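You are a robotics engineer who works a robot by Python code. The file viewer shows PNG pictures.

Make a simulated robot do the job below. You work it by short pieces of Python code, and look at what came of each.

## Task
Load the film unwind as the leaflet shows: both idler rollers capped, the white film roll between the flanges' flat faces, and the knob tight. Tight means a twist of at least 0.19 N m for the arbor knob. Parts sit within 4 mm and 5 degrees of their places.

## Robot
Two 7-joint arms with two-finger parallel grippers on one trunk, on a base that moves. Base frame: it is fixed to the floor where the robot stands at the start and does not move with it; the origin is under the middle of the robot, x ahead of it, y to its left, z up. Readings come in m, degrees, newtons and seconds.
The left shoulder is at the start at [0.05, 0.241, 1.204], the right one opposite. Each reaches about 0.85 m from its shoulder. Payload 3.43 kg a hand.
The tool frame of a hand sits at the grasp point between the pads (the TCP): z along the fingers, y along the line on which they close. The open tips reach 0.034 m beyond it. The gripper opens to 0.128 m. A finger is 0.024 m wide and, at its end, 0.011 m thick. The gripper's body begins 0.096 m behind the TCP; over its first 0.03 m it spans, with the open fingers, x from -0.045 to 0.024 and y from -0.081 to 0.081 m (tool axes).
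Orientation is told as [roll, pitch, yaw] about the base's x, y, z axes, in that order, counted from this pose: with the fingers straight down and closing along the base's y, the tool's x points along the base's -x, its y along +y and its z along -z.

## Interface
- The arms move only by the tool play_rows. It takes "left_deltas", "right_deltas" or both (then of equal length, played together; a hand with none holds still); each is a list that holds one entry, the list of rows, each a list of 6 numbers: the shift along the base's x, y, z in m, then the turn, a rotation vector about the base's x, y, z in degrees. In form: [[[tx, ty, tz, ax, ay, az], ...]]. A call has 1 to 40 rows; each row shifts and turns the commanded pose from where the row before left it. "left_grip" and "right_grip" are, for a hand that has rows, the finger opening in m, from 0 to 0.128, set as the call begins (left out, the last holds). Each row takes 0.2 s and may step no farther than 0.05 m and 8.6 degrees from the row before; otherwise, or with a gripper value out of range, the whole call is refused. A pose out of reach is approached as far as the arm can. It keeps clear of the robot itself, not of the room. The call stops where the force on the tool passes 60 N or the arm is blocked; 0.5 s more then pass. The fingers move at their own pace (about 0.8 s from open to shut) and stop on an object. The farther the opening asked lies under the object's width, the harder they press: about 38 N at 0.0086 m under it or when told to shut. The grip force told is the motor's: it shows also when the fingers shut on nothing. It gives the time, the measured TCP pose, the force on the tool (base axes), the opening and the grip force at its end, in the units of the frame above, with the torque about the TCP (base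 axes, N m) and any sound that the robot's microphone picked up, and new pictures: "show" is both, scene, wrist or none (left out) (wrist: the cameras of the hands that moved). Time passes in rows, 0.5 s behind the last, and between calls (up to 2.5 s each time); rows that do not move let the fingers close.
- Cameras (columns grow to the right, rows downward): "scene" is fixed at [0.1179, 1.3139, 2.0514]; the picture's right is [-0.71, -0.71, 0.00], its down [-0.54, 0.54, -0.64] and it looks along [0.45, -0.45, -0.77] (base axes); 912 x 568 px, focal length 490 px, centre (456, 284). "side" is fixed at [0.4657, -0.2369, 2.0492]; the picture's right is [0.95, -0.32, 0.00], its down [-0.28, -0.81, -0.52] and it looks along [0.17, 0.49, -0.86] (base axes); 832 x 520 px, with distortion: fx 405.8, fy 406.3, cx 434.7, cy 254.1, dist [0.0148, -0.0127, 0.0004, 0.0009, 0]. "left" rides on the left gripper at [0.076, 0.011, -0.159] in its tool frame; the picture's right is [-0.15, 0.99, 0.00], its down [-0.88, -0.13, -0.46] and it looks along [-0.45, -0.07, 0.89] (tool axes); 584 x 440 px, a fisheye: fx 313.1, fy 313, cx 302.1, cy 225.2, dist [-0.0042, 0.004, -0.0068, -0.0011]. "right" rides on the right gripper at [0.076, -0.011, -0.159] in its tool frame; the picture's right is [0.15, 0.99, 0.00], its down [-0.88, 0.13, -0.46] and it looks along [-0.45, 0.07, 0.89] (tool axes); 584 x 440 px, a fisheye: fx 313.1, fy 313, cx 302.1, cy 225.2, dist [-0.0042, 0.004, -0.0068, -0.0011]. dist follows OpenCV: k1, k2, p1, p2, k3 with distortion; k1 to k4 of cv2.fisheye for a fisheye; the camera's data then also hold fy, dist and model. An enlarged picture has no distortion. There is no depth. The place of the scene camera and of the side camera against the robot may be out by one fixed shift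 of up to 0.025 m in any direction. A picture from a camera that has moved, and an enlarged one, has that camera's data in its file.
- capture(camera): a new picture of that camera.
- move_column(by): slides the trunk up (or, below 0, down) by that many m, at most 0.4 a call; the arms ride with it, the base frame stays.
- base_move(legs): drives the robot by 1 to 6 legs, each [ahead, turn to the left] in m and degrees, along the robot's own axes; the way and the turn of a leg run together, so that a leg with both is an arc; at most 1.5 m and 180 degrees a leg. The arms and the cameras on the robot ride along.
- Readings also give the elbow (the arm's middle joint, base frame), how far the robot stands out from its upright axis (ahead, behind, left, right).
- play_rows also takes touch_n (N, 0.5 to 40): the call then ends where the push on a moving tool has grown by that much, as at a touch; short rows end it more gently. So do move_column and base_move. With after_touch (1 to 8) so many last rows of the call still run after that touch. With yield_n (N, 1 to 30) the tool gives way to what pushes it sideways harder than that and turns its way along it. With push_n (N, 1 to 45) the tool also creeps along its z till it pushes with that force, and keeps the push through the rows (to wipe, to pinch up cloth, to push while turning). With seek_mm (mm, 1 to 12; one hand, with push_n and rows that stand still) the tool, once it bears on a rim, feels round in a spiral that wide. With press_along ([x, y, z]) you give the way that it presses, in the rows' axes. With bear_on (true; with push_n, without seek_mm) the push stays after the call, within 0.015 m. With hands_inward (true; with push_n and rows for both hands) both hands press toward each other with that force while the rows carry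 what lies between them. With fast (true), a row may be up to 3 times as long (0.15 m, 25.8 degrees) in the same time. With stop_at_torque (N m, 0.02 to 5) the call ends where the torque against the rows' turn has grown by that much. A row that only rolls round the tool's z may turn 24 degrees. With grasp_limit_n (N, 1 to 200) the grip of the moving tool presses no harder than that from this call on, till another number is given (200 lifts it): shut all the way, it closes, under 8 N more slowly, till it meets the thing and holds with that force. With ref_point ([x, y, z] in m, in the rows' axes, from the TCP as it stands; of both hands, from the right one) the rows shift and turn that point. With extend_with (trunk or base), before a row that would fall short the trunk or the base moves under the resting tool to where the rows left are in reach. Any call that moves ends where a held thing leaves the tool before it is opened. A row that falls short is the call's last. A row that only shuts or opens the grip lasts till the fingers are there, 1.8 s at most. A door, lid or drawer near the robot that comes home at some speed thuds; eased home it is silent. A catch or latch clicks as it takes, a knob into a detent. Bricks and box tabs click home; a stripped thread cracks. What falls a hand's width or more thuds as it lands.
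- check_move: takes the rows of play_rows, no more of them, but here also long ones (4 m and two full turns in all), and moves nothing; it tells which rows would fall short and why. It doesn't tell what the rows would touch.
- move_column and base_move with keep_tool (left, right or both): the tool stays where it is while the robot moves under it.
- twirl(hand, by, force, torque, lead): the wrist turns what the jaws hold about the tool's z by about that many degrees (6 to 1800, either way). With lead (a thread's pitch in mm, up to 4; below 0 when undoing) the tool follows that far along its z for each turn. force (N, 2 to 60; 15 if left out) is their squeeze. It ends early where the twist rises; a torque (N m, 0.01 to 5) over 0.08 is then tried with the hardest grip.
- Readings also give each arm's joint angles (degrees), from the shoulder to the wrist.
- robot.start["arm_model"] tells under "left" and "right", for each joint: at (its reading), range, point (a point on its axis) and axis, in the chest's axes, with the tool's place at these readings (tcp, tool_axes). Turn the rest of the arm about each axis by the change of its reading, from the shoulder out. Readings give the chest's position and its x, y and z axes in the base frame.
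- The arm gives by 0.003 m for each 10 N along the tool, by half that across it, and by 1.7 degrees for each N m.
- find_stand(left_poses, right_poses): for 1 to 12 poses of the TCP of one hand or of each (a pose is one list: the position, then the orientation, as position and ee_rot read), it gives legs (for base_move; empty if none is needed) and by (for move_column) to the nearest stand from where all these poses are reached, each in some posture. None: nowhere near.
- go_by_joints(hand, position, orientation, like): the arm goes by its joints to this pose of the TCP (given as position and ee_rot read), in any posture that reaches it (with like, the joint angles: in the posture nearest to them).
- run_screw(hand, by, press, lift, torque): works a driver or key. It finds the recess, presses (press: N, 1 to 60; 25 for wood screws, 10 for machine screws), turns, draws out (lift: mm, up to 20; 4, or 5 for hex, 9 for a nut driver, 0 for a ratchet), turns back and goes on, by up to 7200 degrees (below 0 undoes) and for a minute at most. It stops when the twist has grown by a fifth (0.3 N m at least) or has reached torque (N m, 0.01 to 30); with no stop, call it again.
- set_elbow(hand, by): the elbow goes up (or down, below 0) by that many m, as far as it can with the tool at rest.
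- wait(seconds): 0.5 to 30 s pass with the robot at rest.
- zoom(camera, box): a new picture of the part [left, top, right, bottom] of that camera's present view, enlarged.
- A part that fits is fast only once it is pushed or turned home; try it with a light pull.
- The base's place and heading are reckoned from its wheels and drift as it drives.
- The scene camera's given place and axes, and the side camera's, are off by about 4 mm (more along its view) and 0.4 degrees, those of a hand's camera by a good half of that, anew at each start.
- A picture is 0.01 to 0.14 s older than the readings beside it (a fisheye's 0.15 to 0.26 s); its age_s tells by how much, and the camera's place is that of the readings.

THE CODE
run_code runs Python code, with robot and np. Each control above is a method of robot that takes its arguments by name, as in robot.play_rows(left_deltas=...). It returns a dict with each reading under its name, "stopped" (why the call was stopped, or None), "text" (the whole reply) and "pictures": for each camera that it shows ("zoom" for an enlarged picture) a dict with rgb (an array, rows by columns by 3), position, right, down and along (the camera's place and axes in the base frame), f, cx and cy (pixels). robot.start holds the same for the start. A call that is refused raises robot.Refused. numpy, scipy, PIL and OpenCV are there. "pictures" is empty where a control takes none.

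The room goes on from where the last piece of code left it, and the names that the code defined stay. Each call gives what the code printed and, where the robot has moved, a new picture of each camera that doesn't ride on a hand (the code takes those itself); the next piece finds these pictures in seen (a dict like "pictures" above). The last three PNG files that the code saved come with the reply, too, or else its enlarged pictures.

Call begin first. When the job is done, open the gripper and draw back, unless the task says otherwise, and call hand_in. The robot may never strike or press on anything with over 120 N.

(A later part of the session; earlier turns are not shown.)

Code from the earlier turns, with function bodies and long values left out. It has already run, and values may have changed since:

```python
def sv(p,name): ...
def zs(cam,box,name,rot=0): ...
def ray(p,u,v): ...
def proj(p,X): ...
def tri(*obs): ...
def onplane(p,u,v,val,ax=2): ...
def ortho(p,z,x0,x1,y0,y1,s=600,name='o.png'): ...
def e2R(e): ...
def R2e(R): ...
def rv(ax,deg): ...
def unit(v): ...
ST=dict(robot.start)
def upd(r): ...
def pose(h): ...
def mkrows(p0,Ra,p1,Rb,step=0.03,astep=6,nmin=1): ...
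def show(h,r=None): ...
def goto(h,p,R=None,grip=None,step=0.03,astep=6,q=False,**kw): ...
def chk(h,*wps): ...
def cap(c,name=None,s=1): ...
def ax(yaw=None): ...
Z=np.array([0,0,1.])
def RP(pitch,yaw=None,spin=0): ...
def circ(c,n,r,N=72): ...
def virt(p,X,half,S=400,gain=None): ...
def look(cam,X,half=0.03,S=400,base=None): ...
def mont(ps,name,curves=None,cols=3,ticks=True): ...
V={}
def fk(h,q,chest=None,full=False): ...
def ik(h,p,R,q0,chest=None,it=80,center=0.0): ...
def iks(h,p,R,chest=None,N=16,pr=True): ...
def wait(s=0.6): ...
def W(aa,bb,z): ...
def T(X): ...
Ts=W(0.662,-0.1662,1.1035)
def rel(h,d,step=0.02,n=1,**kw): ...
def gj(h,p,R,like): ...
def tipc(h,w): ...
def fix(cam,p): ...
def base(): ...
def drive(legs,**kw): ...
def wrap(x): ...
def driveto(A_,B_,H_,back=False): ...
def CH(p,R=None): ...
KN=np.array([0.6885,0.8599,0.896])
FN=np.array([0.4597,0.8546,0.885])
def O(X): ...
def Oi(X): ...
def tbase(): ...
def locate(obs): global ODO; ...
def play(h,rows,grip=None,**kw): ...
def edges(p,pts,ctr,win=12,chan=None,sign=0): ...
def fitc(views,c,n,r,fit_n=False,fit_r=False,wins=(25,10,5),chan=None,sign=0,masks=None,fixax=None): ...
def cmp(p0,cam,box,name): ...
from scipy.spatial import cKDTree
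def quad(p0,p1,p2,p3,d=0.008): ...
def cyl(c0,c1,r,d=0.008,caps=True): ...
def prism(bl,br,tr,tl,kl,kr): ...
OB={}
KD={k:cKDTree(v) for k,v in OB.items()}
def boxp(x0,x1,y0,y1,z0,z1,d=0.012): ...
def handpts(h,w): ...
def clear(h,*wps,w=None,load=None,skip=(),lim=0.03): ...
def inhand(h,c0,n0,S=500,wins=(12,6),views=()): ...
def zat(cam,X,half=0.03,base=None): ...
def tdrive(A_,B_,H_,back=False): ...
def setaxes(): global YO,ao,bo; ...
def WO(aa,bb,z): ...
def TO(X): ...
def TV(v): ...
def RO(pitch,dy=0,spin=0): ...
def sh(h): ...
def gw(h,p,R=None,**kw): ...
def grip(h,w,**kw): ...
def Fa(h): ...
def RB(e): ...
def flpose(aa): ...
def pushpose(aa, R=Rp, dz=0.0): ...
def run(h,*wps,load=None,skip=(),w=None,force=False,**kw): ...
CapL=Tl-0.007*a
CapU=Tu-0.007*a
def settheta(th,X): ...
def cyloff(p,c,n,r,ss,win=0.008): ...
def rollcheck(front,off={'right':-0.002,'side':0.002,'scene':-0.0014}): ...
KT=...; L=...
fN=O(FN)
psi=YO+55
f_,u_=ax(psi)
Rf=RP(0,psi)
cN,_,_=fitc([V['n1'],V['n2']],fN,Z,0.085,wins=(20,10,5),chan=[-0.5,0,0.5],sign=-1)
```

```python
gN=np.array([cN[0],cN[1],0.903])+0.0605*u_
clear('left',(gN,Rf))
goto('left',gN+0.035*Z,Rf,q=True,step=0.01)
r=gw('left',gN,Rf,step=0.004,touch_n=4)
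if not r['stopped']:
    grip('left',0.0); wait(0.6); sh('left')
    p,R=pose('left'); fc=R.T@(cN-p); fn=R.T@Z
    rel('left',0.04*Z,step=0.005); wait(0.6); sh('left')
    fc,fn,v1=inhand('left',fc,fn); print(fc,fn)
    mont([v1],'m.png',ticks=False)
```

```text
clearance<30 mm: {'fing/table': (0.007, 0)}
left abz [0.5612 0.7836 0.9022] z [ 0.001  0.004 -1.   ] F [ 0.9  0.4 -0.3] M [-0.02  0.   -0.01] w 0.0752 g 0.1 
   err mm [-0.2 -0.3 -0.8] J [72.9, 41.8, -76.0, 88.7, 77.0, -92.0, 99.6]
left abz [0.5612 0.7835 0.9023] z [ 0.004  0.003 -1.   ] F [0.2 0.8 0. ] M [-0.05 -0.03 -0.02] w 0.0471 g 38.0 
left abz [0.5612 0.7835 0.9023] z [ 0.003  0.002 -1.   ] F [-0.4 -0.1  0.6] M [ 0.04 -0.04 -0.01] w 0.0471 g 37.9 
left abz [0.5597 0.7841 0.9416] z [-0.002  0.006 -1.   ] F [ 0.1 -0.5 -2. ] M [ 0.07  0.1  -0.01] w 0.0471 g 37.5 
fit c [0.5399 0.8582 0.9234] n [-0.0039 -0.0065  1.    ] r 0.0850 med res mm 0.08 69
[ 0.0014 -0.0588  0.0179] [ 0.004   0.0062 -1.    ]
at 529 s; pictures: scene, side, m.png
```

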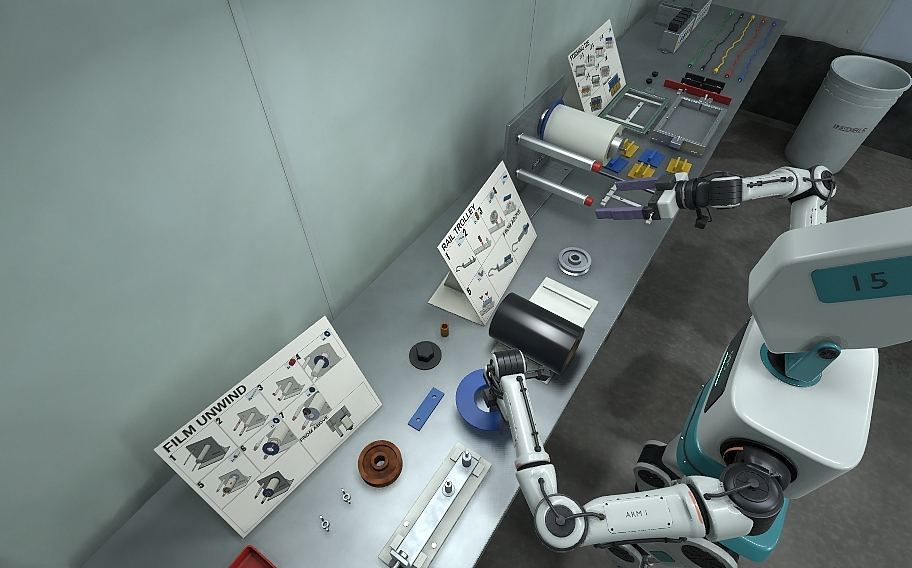

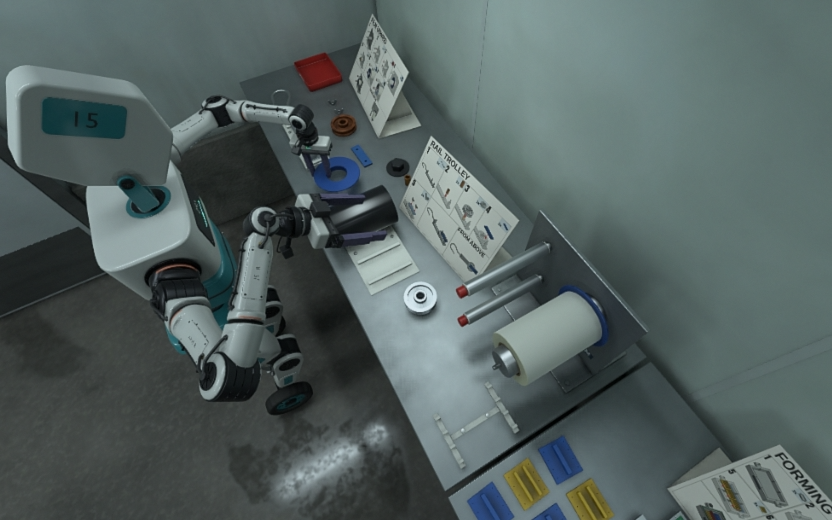

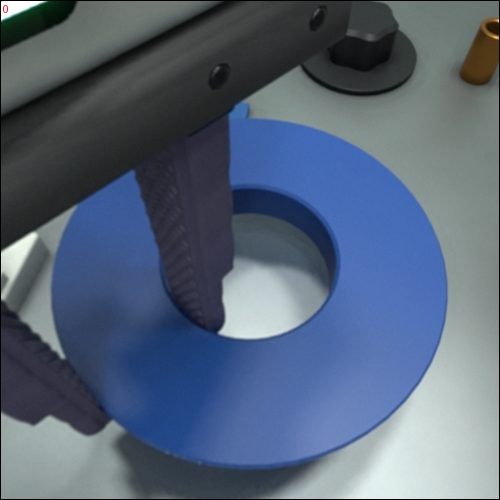

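```python
LOAD=cyl(fc,fc-0.024*fn,0.085,0.012)
cH=WO(0.53,0.58,1.22)
for sp in(-90,-45,0,45,90):
    Ra_=RO(90,-90,sp); pa=cH-Ra_@fc
    q,e,m=ik('left',pa,Ra_,ST['left_joint angles'],center=0.3); print('A',sp,q.round(0),round(e,4),round(m),'y',TV(Ra_[:,1]).round(1))
for sp in(-90,-45,0,45,90):
    Rb=RO(90,90,sp); pb=cH-(0.034+0.008)*Rb[:,2]
    q,e,m=ik('right',pb,Rb,ST['right_joint angles'],center=0.3); print('B',sp,q.round(0),round(e,4),round(m),'y',TV(Rb[:,1]).round(1))
p,R=pose('left')
Ra_=RO(90,-90,0); pa=cH-Ra_@fc
wl=[(WO(0.58,0.78,1.12),RO(10,20)),(WO(0.60,0.70,1.20),RO(55,-40)),(pa,Ra_)]
chk('left',*wl); clear('left',*wl,load=LOAD)
Rb=RO(90,90,0); pb=cH-(0.034+0.008)*Rb[:,2]
wr=[(WO(0.56,0.36,1.24),RO(75,45)),(pb-0.09*Rb[:,2],Rb),(pb,Rb)]
chk('right',*wr); clear('right',*wr)
```

```text
A -90 [ 39.  22. -13.  97. 111. -76.  40.] 0.0 39 y [ 0.  0. -1.]
A -45 [ 47.  20. -15.  86. 112. -78.  -7.] 0.0 37 y [ 0.7  0.  -0.7]
A 0 [ 54.  19. -15.  81. 112. -79. -50.] 0.0 36 y [ 1.  0. -0.]
A 45 [ 162.  -23.  -72.    2.  103. -115. -172.] 0.7428 0 y [ 0.7 -0.   0.7]
A 90 [ 99.  52. -88.  93. 164. -51. 172.] 0.1688 0 y [ 0. -0.  1.]
B -90 [ 60.  38. -43.  99. -47.  51.  37.] 0.0 45 y [-0. -0. -1.]
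B -45 [ 84.  48. -78.  99. -12.  41.  57.] 0.0 45 y [-0.7 -0.  -0.7]
B 0 [ 48.  20. -18.  99. 108. -70. -40.] 0.0 43 y [-1. -0.  0.]
B 45 [ 48.  20. -18.  99. 108. -70.   5.] 0.0 43 y [-0.7 -0.   0.7]
B 90 [ 48.  20. -18.  99. 108. -70.  50.] 0.0 43 y [-0.  0.  1.]
13 rows: every row is in reach
clearance<30 mm: {}
10 rows: every row is in reach
clearance<30 mm: {}
at 529 s; pictures: scene, side
```

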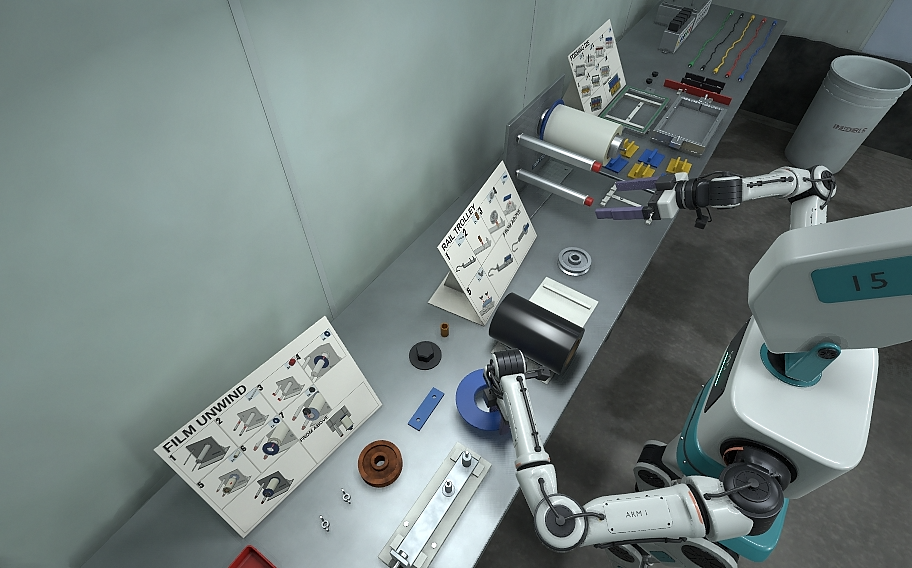

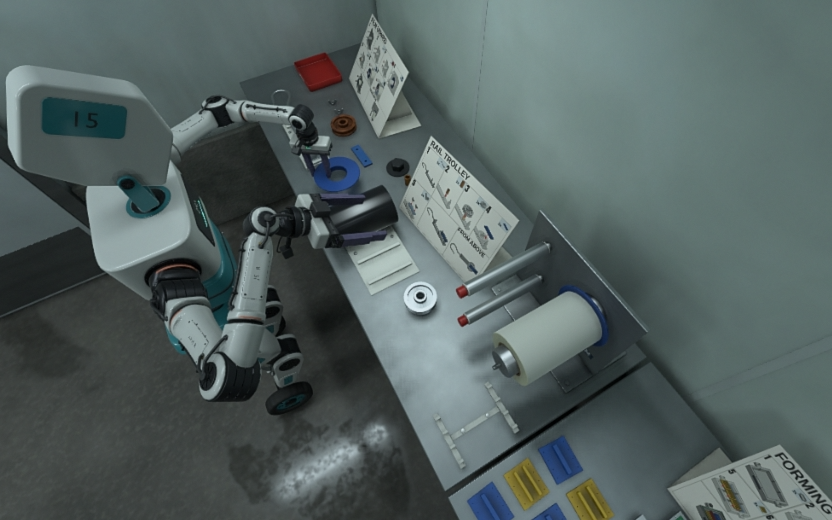

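```python
run('left',*wl,load=LOAD,step=0.015,astep=4)
fc,fn,v1=inhand('left',fc,fn); print(fc,fn)
p,R=pose('left'); cw=p+R@fc; nw=R@fn; print(TO(cw),TV(nw))
Rb=RO(90,90,90); pb=cw-(0.034+0.008)*Rb[:,2]
run('right',(WO(0.56,0.34,1.24),RO(75,45,45)),(pb-0.07*Rb[:,2],Rb),grip=0.12,step=0.02)
v2=look('right',cw,0.11,500)
mont([v1,v2,look('side',Oi(cw),0.13,500)],'m.png',curves=[circ(cw-0.005*nw,nw,0.085,200),circ(cw-0.024*nw,nw,0.047,100)],ticks=False)
```

```text
13 rows: every row is in reach
clearance<30 mm: {}
left abz [0.5864 0.5971 1.2189] z [-0.004 -1.     0.002] F [ 0.3  0.  -2.1] M [ 0.07 -0.13  0.02] w 0.0469 g 37.3 
   J [63.8, 35.0, -42.3, 80.9, 137.5, -63.4, -61.1] elbow [0.34 0.96 1.1 ]
fit c [0.5676 0.7696 1.1877] n [-0.0701  0.6543  0.753 ] r 0.0850 med res mm 0.02 7
[ 0.031   0.0309 -0.0602] [-0.7543  0.0503 -0.6546]
[0.6174 0.6572 1.1877] [0.0552 0.6557 0.753 ]
9 rows: every row is in reach
clearance<30 mm: {}
right abz [0.6182 0.543  1.1873] z [-0.007  1.     0.016] F [-1.5 -5.3  1.3] M [ 0.31 -0.13  0.13] w 0.12 g 0.6 
   J [73.1, 32.3, -63.2, 72.1, 153.8, -56.3, 13.2] elbow [0.37 0.15 1.13]
at 546 s; pictures: scene, side, m.png
```

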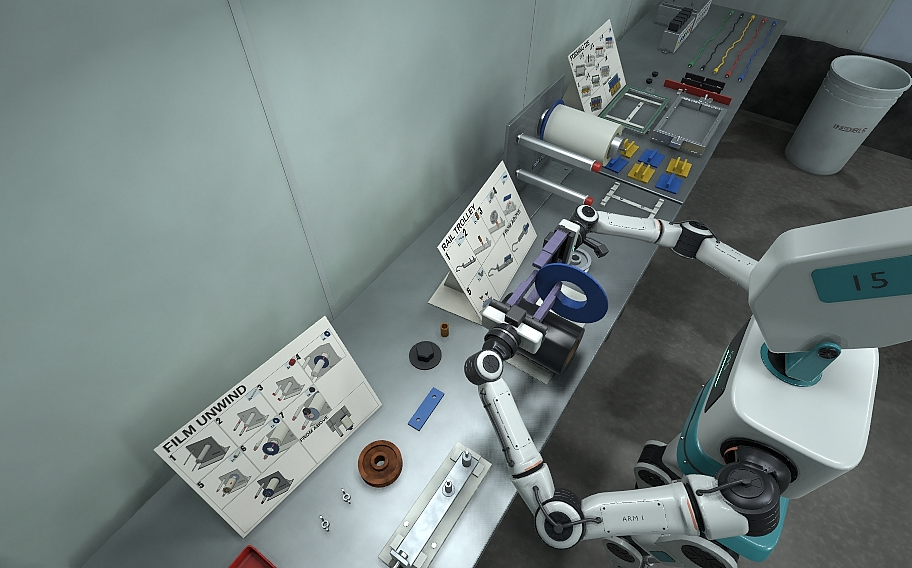

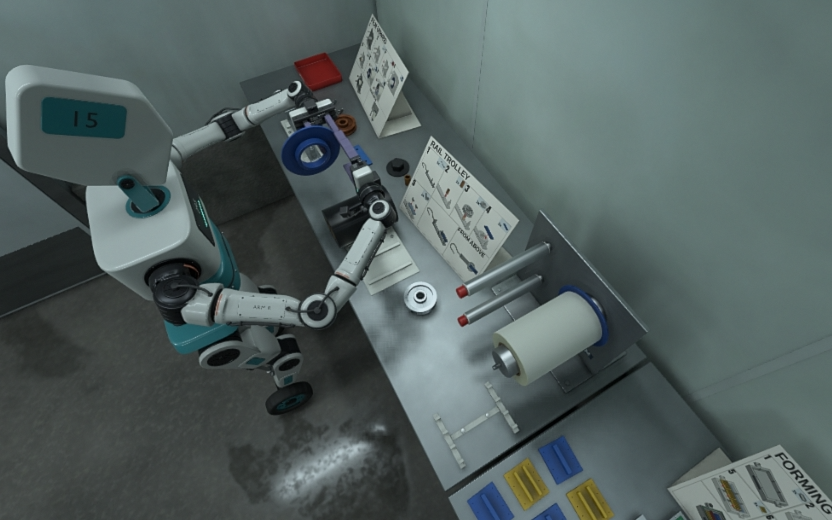

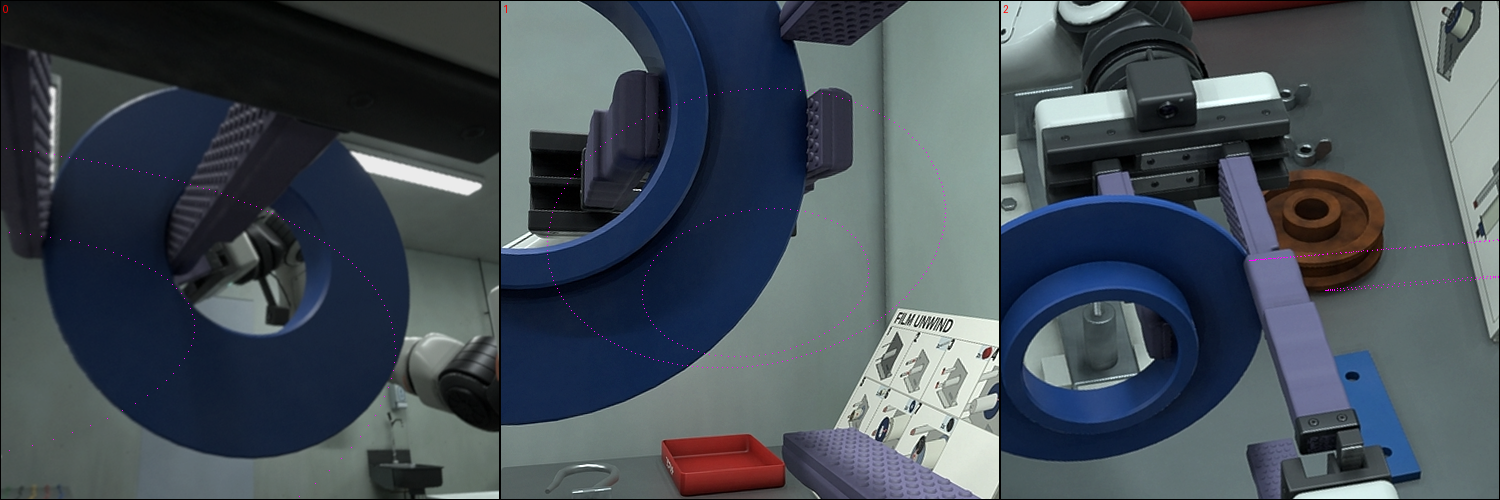

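```python
p,R=pose('right')
rel('right',-0.06*R[:,2]+0.004*ao,step=0.006); wait(0.6); sh('right'); sh('left')
fc=np.array([0.0014,-0.0588,0.0179]); fn=np.array([0.004,0.0062,-1.])
p,R=pose('left'); cw=p+R@fc; nw=unit(R@fn); print(TO(cw),TV(nw))
pb=cw-(0.034+0.008)*Rb[:,2]
run('right',(pb-0.07*Rb[:,2],Rb),step=0.01,touch_n=4)
v1=look('left',cw,0.11,500); v2=look('right',cw,0.11,500)
mont([v1,v2],'m.png',curves=[circ(cw,nw,0.085,200),circ(cw-0.024*nw,nw,0.047,100)],ticks=False)
```

```text
right abz [0.6221 0.4844 1.1862] z [0.    1.    0.002] F [-0.2  0.5  0.4] M [-0.02  0.01  0.  ] w 0.1199 g 0.2 
left abz [0.5879 0.5978 1.2185] z [-0.002 -1.     0.001] F [ 0.6 -0.3 -2.1] M [ 0.06 -0.12 -0.02] w 0.0469 g 37.2 
[0.5291 0.58   1.2173] [ 0.0084  1.     -0.0052]
2 rows: every row is in reach
clearance<30 mm: {}
right abz [0.5278 0.4696 1.2166] z [0.    1.    0.002] F [-0.7  1.   0.3] M [-0.06 -0.02  0.  ] w 0.1199 g 0.2 
   J [58.6, 48.2, -42.1, 97.5, 144.0, -57.1, 29.2] elbow [0.3  0.08 1.1 ]
at 554 s; pictures: scene, side, m.png
```

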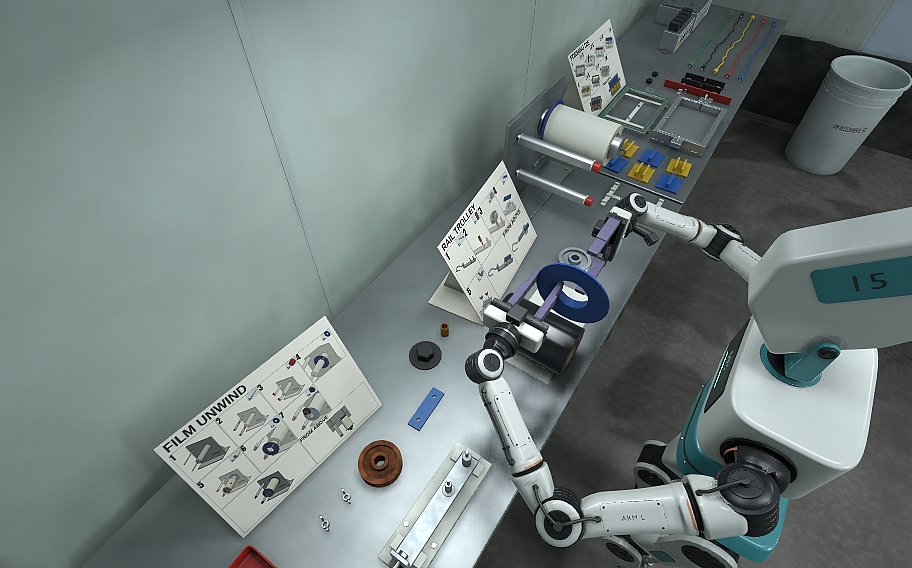

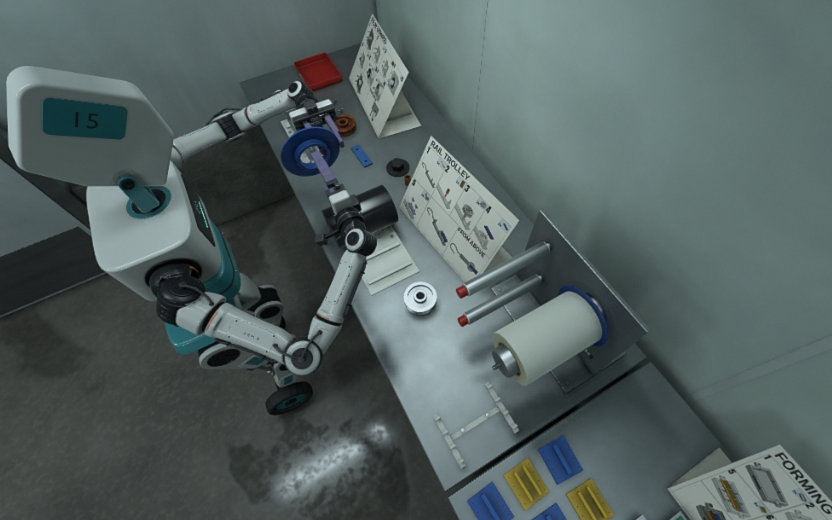

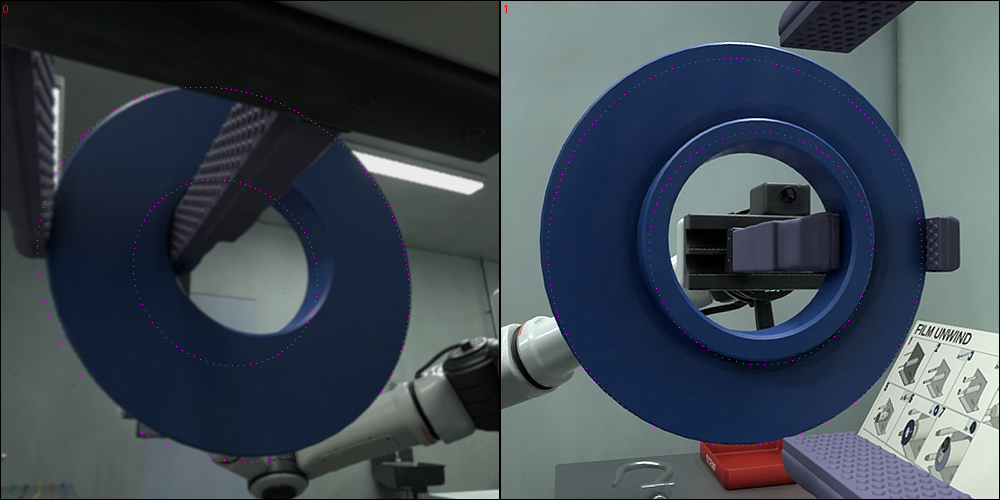

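```python
c1,n1,_=fitc([v2],cw-0.003*nw+0.003*Z,nw,0.085,fit_n=True,wins=(14,7,4),chan=[0.5,0.5,0],sign=1)
c2_,n2,_=fitc([v1],cw,nw,0.085,fit_n=True,wins=(12,6,4),chan=[0.5,0.5,0],sign=1)
print(TO(c1),TV(n1),TO(c2_),TV(n2))
nw=unit(n1+n2); 
mont([v1,v2],'m.png',curves=[circ(c1,n1,0.085,200),circ(c1-0.020*n1,n1,0.047,100),circ(c1-0.021*n1,n1,0.039,100)],ticks=False)
```

```text
fit c [0.4946 0.6677 1.2203] n [-0.18    0.9837 -0.0016] r 0.0850 med res mm 0.10 90
fit c [0.493  0.6747 1.2188] n [-0.1816  0.9833 -0.0137] r 0.0850 med res mm 0.08 75
[0.5264 0.5709 1.2203] [ 0.0097  1.     -0.0016] [0.5262 0.5781 1.2188] [ 0.0081  0.9999 -0.0137]
at 554 s; pictures: m.png
```

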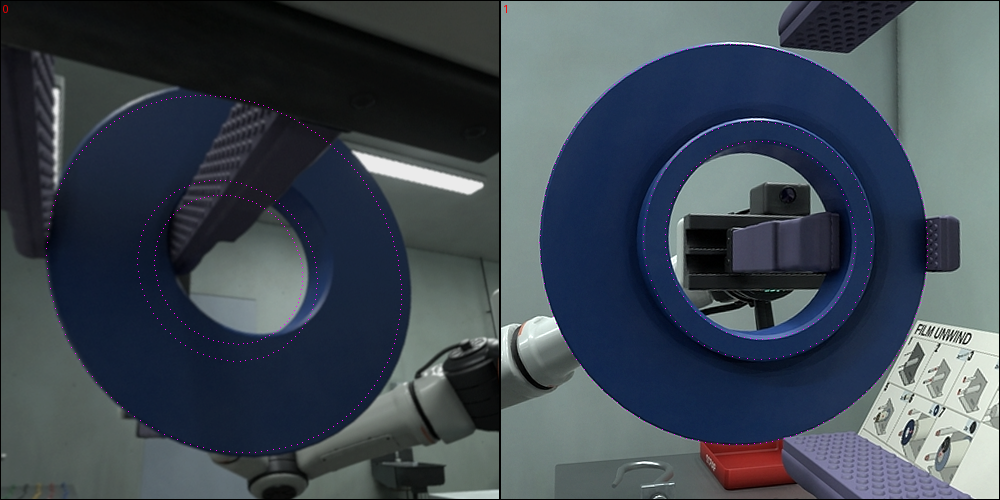

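```python
zb=unit(n1); xb=unit(Rb[:,0]-zb*(Rb[:,0]@zb)); Rb2=np.stack([xb,np.cross(zb,xb),zb],1)
pb=c1-0.0365*zb; pb[2]=1.2198
goto('right',pb-0.03*zb,Rb2,q=True,step=0.006,touch_n=3)
gw('right',pb,Rb2,step=0.002,touch_n=3); sh('left')
p,R=pose('right')
mont([look('right',c1,0.085,500),look('side',Oi(c1),0.1,500)],'m.png',curves=[circ(p+R@np.array([0,0,0.018]),R[:,2],0.047,100)],ticks=True)
```

```text
right abz [0.526  0.5339 1.2207] z [ 0.011  1.    -0.003] F [0.  0.1 0.8] M [-0.   -0.01  0.02] w 0.1199 g 0.2 
   err mm [-0.1 -0.5  0.9] J [62.2, 41.5, -47.1, 100.1, 136.8, -48.5, 35.5]
left abz [0.5879 0.5978 1.2184] z [-0.004 -1.     0.002] F [-0.3 -0.6 -2.8] M [ 0.05 -0.12 -0.02] w 0.0469 g 36.8
at 560 s; pictures: scene, side, m.png
```

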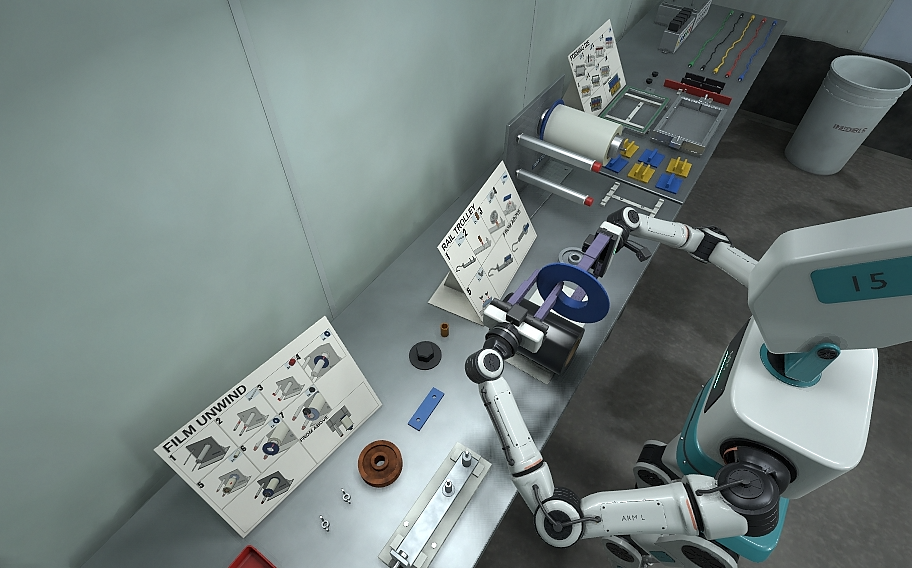

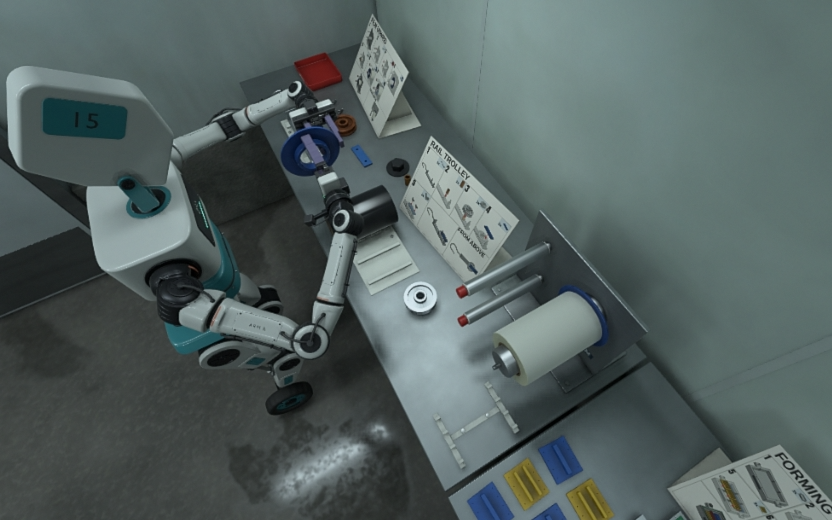

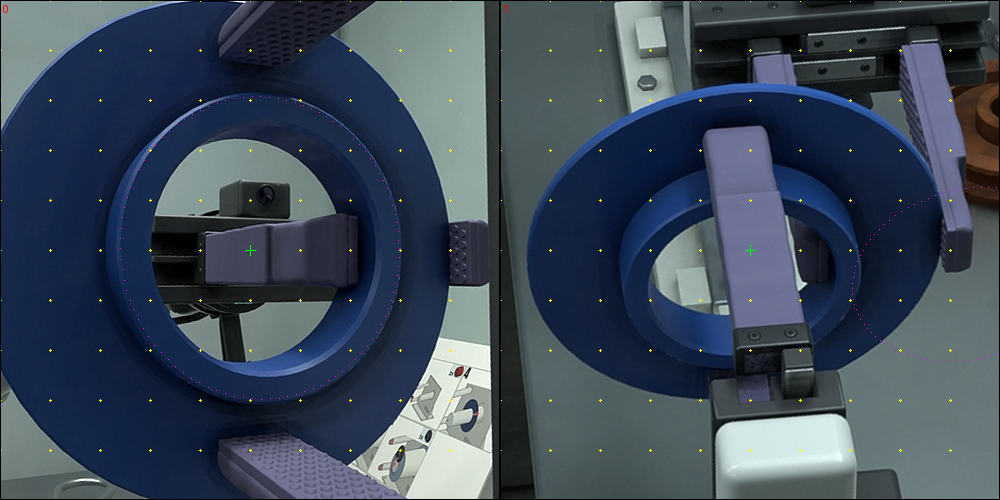

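```python
p,R=pose('right')
rel('right',0.0012*R[:,2],n=2); sh('right')
grip('right',0.0); wait(0.6); sh('right'); sh('left')
if 0.088<ST['right_gripper_width']<0.1 and ST['right_grip_force']>30:
    grip('left',0.066); wait(0.5); sh('right')
    p,R=pose('left')
    rel('left',-0.06*R[:,2],step=0.006,touch_n=4); wait(0.6); sh('left'); sh('right')
    v=look('left',c1,0.11,500); vr=look('right',c1,0.11,500)
    cB,nB,_=fitc([vr],c1,n1,0.085,fit_n=True,wins=(8,4),chan=[0.5,0.5,0],sign=1)
    pr,Rr_=pose('right'); print(Rr_.T@(cB-pr),Rr_.T@nB)
    mont([v,vr],'m.png',curves=[circ(cB,nB,0.085,200)],ticks=False)
```

```text
right abz [0.5266 0.5356 1.2199] z [ 0.011  1.    -0.003] F [-0.2  0.   0.6] M [-0.01  0.01  0.02] w 0.1199 g 0.2 
right abz [0.527  0.5355 1.2199] z [ 0.011  1.    -0.003] F [-0.5 -0.5  0.2] M [ 0.01  0.01 -0.03] w 0.0942 g 37.6 
right abz [0.527  0.5355 1.2199] z [ 0.011  1.    -0.003] F [ 0.1 -0.2  0. ] M [ 0.02 -0.01  0.01] w 0.0942 g 37.8 
left abz [0.588  0.5978 1.2185] z [-0.002 -1.     0.002] F [ 0.4 -0.3 -2.3] M [ 0.02 -0.12  0.03] w 0.0469 g 37.4 
left abz [0.5881 0.5978 1.2186] z [-0.004 -1.     0.003] F [-0.5 -0.5  0.7] M [ 0.    0.   -0.01] w 0.0659 g 0.1 
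right abz [0.5262 0.5353 1.2204] z [ 0.009  1.    -0.007] F [ 0.   1.1 -0.7] M [-0.11  0.03 -0.03] w 0.0942 g 37.8 
left abz [0.5885 0.656  1.219 ] z [-0.002 -1.     0.003] F [-0.1  0.6 -0.3] M [0.01 0.02 0.01] w 0.0659 g 0.2 
right abz [0.5262 0.5353 1.2204] z [ 0.009  1.    -0.007] F [0.6 0.3 0.1] M [-0.05 -0.01 -0.02] w 0.0942 g 38.0 
fit c [0.4948 0.6669 1.2193] n [-0.1816  0.9834  0.0015] r 0.0850 med res mm 0.07 84
[ 0.0001 -0.0008  0.0348] [0.0011 0.0084 1.    ]
at 567 s; pictures: scene, side, m.png
```

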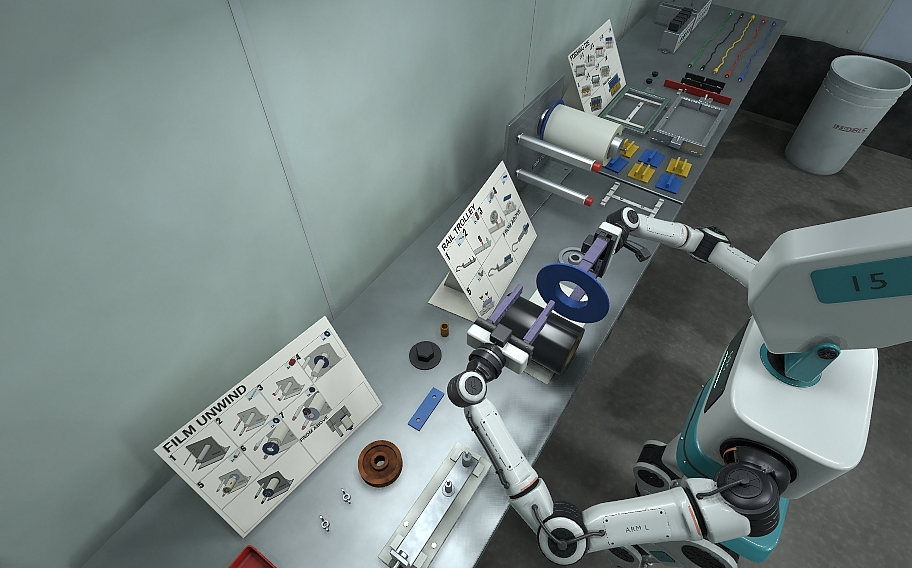

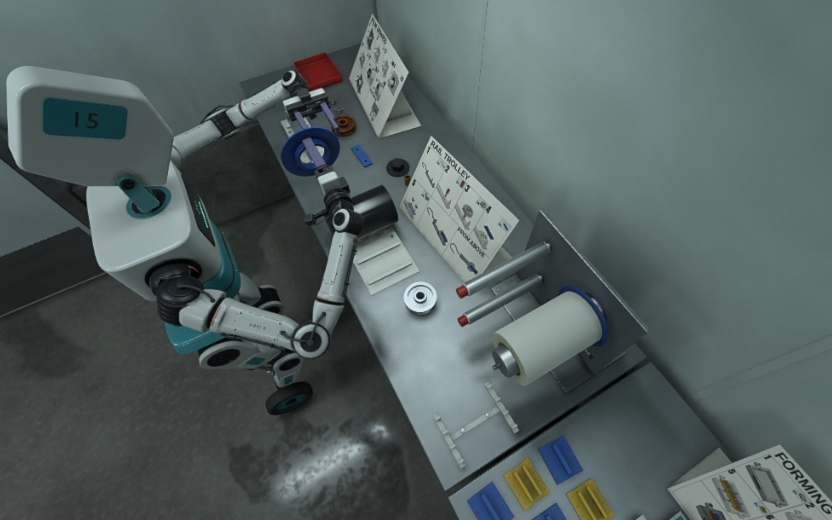

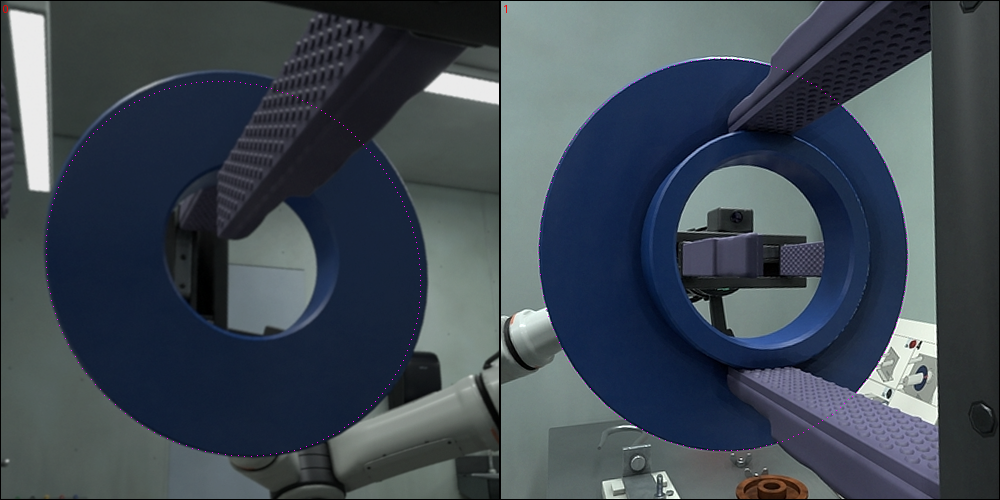

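```python
fcR=np.array([0.0,-0.0005,0.040]); LOADR=cyl(fcR,fcR-np.array([0,0,0.006]),0.085,0.012)
r1=run('right',(WO(0.54,0.42,1.26),RO(80,60,60)),CH([0.49,-0.27,1.31],RP(60,0)),load=LOADR,step=0.015,astep=4)
r2=run('left',(WO(0.58,0.74,1.24),RO(75,-45)),CH([0.50,0.24,1.26],RP(55,0)),step=0.02,grip=0.07)
if r1 and r2:
    drive([[0.135,0]],touch_n=10); drive([[0,-12]]); wait(0.6); print(tbase()); sh('right')
    L=[look('left',O(KT),0.07)]
    mont(L,'m.png')
```

```text
8 rows: every row is in reach
clearance<30 mm: {}
right abz [0.5427 0.2773 1.3098] z [ 0.866  0.001 -0.5  ] F [ 0.7  0.3 -2.7] M [0.02 0.06 0.04] w 0.0942 g 38.1 
   J [107.0, 60.6, -58.1, 122.0, 69.6, -94.6, 54.9] elbow [0.26 0.04 1.26]
8 rows: every row is in reach
clearance<30 mm: {}
left abz [0.5501 0.7886 1.262 ] z [ 0.818  0.004 -0.575] F [ 0.7 -0.2  0.5] M [ 0.   -0.03 -0.04] w 0.0699 g 0.0 
   J [95.6, 55.3, -54.2, 124.8, 64.4, -98.4, 59.1] elbow [0.29 1.04 1.24]
  > stands out: [0.535, 0.28, 0.556, 0.575]
  > stops so far: 1
base a,b,hd [0.2692 0.5355 0.7   ] stop None
  > stands out: [0.535, 0.28, 0.556, 0.575]
  > stops so far: 1
base a,b,hd [  0.2679   0.5381 -11.5   ] stop None
[  0.1833   0.5467 -11.6288]
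right abz [0.6111 0.1827 1.311 ] z [ 0.848 -0.176 -0.5  ] F [-0.5 -0.1 -1.6] M [ 0.    0.11 -0.02] w 0.0942 g 37.1
at 585 s; pictures: scene, side, m.png
```

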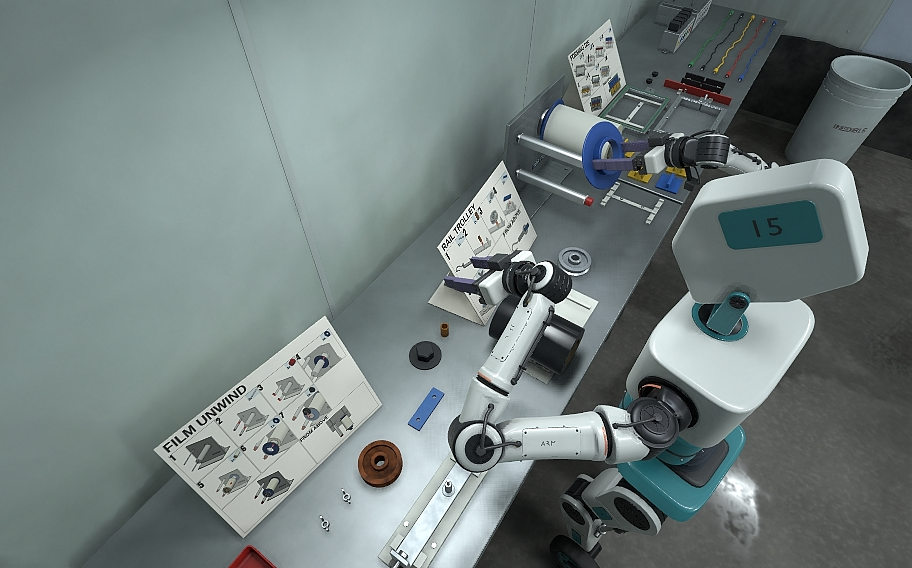

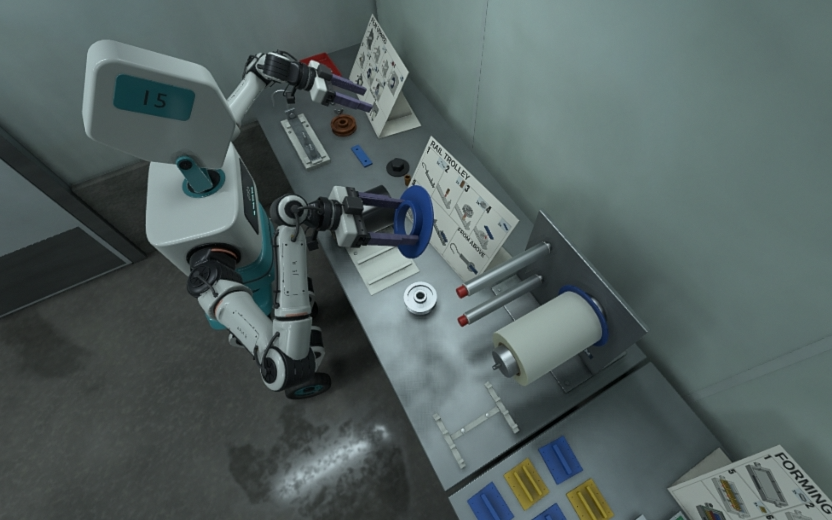

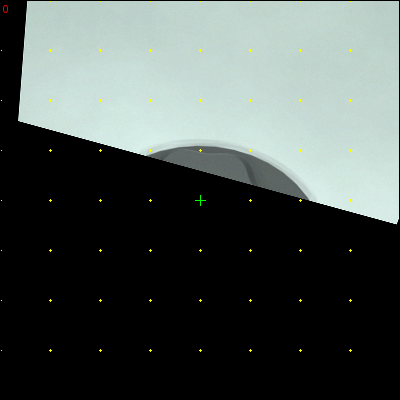

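```python
kt=O(KT)
run('left',(kt+0.17*Z-0.09*ao+0.03*bo,RP(20,20)),step=0.02)
V['k1']=look('left',kt,0.06,500)
run('left',(kt+0.075*Z,RP(0,29)),step=0.015)
V['k2']=look('left',kt,0.06,500)
mont([V['k1'],V['k2']],'m.png')
```

```text
3 rows: every row is in reach
clearance<30 mm: {}
left abz [0.7474 0.7438 1.0656] z [ 0.34   0.053 -0.939] F [0.2 0.2 0.5] M [-0.    0.03 -0.02] w 0.0699 g 0.1 
   J [80.6, 55.0, -63.3, 107.1, 70.9, -102.4, 66.1] elbow [0.52 0.97 1.18]
2 rows: every row is in reach
clearance<30 mm: {}
left abz [0.8365 0.7153 0.97  ] z [-0.001 -0.002 -1.   ] F [ 0.  -0.5  0.5] M [-0.02 -0.01  0.  ] w 0.0699 g 0.0 
   J [79.2, 31.5, -66.7, 55.9, 72.5, -99.1, 50.6] elbow [0.58 0.86 1.16]
at 591 s; pictures: scene, side, m.png
```

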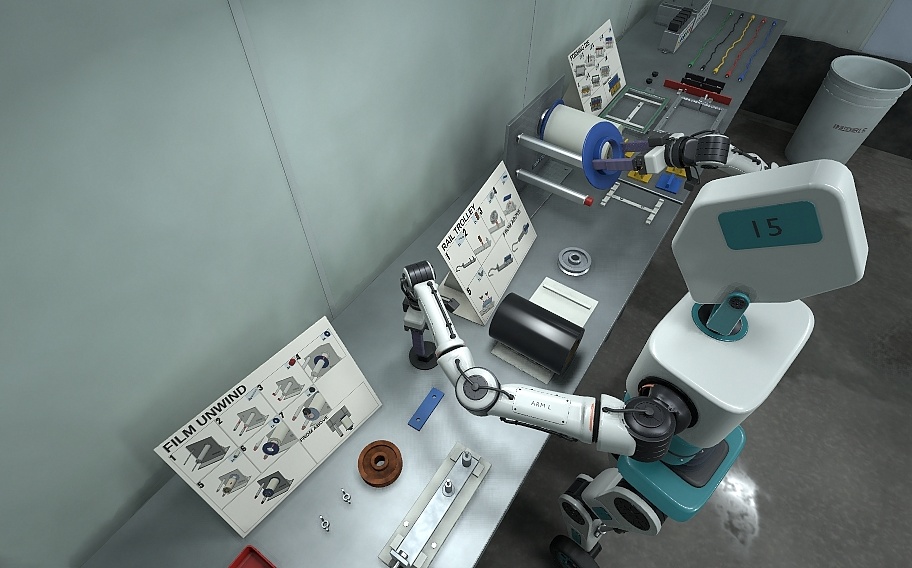

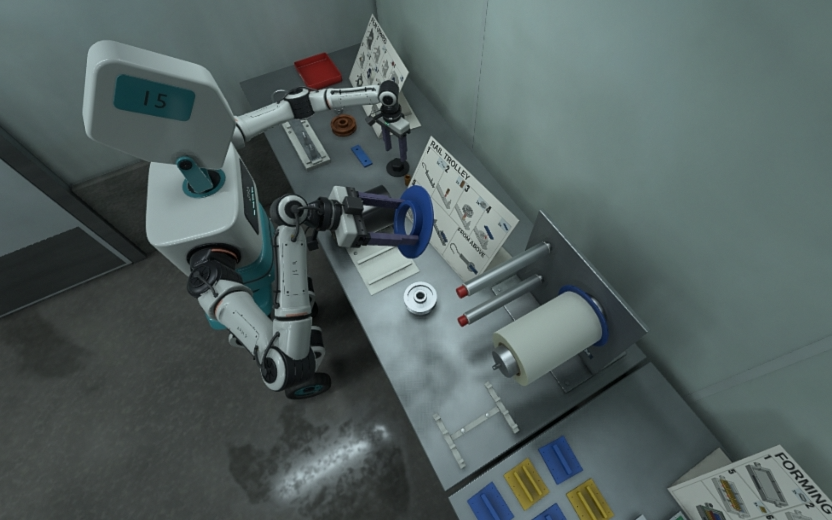

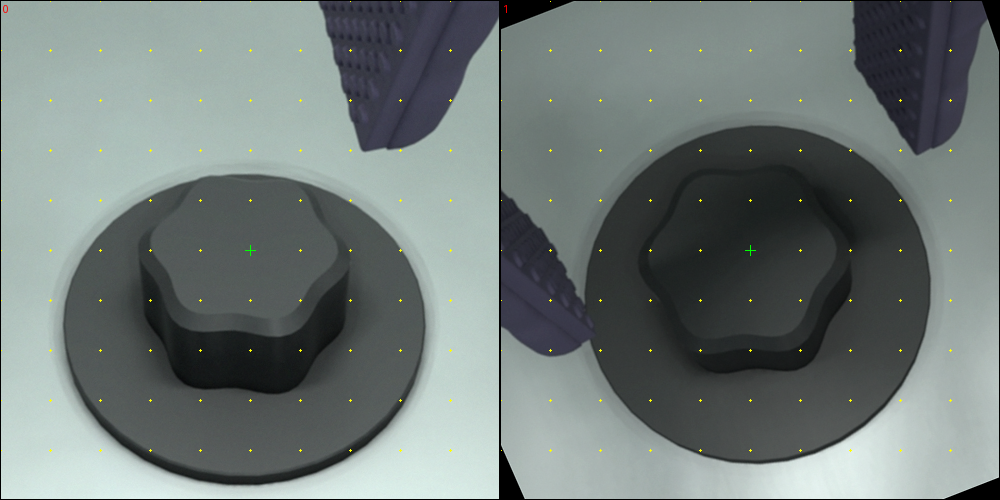

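```python
Kt,e=tri((V['k1'],244,247),(V['k2'],243,254)); print(Kt,e)
cK,_,rK=fitc([V['k1'],V['k2']],Kt-0.03*Z,Z,0.046,fit_r=True,wins=(12,6,3),sign=1)
l1=onplane(V['k2'],148,262,Kt[2]); l2=onplane(V['k2'],337,247,Kt[2]); ang=np.degrees(np.arctan2(*(l1-l2)[[1,0]])); print('lobe dir',ang,np.linalg.norm(l1-l2))
yawK=ang+30-90
Kc=onplane(V['k2'],243,254,0.8955); print(Kc,yawK)
RK=RP(0,yawK); gK=np.array([Kc[0],Kc[1],0.906])
clear('left',(gK,RK),w=0.066)
goto('left',gK+0.04*Z,RK,grip=0.066,q=True,step=0.01)
gw('left',gK,RK,step=0.004,touch_n=4)
p,R=pose('left'); v=look('left',Kc,0.06,500)
mont([v],'m.png',curves=[circ(p+R@np.array([0,0,p[2]-0.8955]),Z,0.0225),circ(p+R@np.array([0,0,p[2]-cK[2]]),Z,rK,150)])
```

```text
[0.7704 0.87   0.899 ] [0. 0.]
fit c [0.7705 0.8701 0.8699] n [0. 0. 1.] r 0.0458 med res mm 0.13 164
lobe dir 92.7793093456843 0.04492508620439736
[0.7715 0.8704 0.8955] 32.7793093456843
clearance<30 mm: {'fing/knob': (0.006, 0), 'fing/table': (0.01, 0), 'fing/bush': (0.029, 0)}
left abz [0.8368 0.7172 0.9061] z [-0.005  0.002 -1.   ] F [-0.  -0.1 -0.8] M [-0.02  0.01  0.  ] w 0.0656 g 0.0 
   err mm [ 0.1 -0.2  0.1] J [74.0, 30.7, -68.7, 53.7, 71.3, -92.1, 53.6]
at 595 s; pictures: scene, side, m.png
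```

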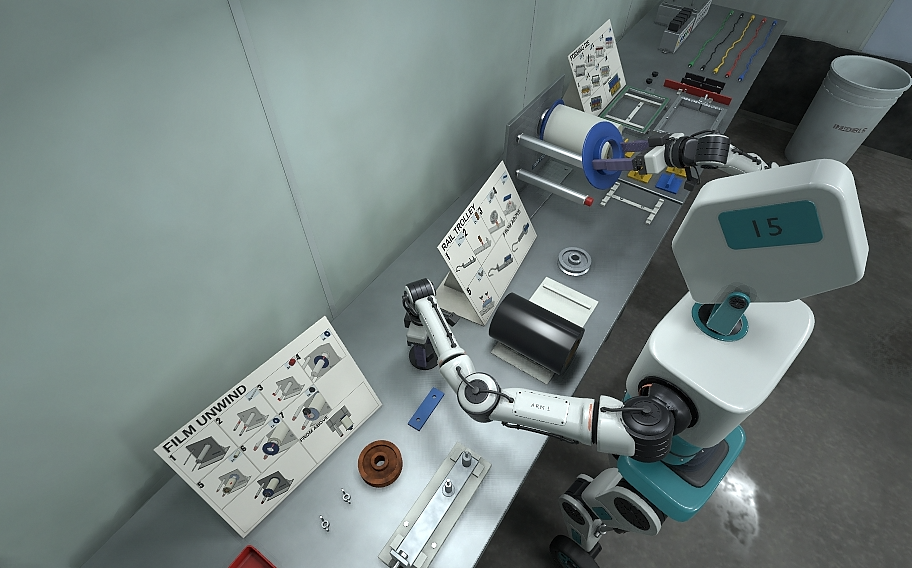

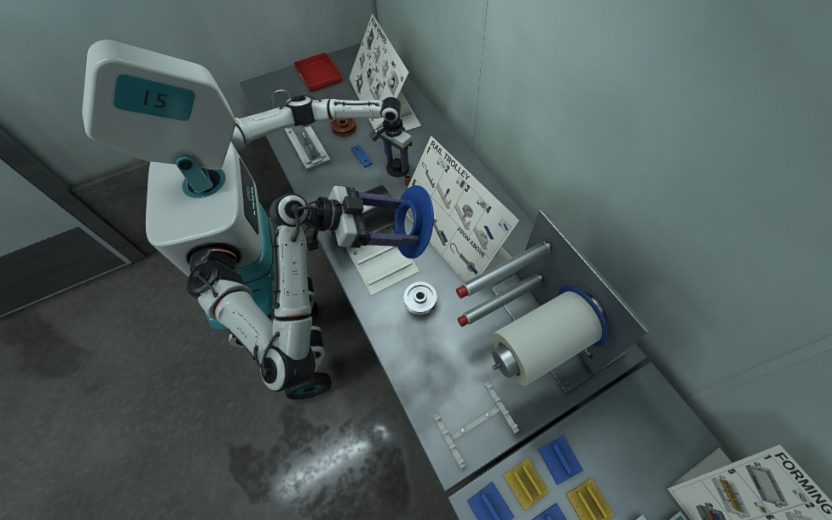

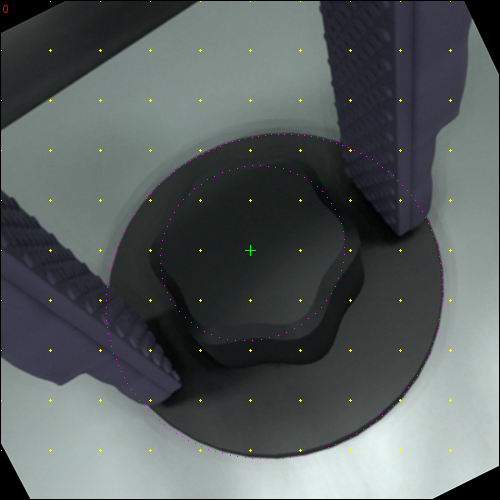

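```python
rel('left',0.001*Z)
grip('left',0.0); wait(0.6); sh('left')
OB.pop('knob'); KD.pop('knob')
LOADK=cyl([0,0,0.038],[0,0,0.046],0.046,0.01)
rel('left',0.05*Z,step=0.007); wait(0.5); sh('left')
r=run('left',(kt+0.17*Z-0.09*ao+0.03*bo,RP(20,20)),CH([0.50,0.26,1.27],RP(60,0)),load=LOADK,step=0.015,astep=4)
p,R=pose('left'); v=look('left',p+0.04*R[:,2],0.06,500)
mont([v],'m.png',curves=[circ(p+R@np.array([0,0,0.0385]),R[:,2],0.046,150)])
if r and 0.04<ST['left_gripper_width']<0.052:
    drive([[0,10],[-0.20,0]]); tdrive(-0.03,-0.165,0); wait(0.6)
    L=[look('left',O(Ts),0.1),look('left',O(CapU),0.1),look('left',O(CapL),0.1),look('right',O(CapL),0.1)]
    mont(L,'m2.png',cols=4)
```

```text
left abz [0.838  0.7172 0.9071] z [-0.001 -0.002 -1.   ] F [-0.3 -0.1 -0.6] M [ 0.02 -0.01 -0.01] w 0.0494 g 38.0 
left abz [0.8379 0.717  0.907 ] z [-0.001 -0.002 -1.   ] F [ 0.7  0.3 -0.3] M [-0.04 -0.07 -0.02] w 0.0494 g 37.8 
left abz [0.8378 0.7173 0.9566] z [ 0.001 -0.002 -1.   ] F [-0.6 -0.4 -1. ] M [0.   0.   0.01] w 0.0494 g 37.9 
5 rows: every row is in reach
clearance<30 mm: {}
left abz [0.7265 0.6991 1.2708] z [ 0.846 -0.18  -0.502] F [ 0.1 -0.8 -1.4] M [ 0.06  0.07 -0.04] w 0.0494 g 38.0 
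   J [94.3, 60.4, -53.0, 127.4, 62.2, -93.4, 57.5] elbow [0.5  0.99 1.23]
  > stands out: [0.536, 0.28, 0.572, 0.575]
  > stops so far: 1
base a,b,hd [ 0.0731  0.543  -1.5   ] stop None
  > stands out: [0.537, 0.28, 0.572, 0.574]
  > stops so far: 1
base a,b,hd [ 0.0866 -0.1706 -0.8   ] stop None
true est [ 0.0004 -0.1617 -0.9288]
at 621 s; pictures: scene, side, m.png, m2.png
```

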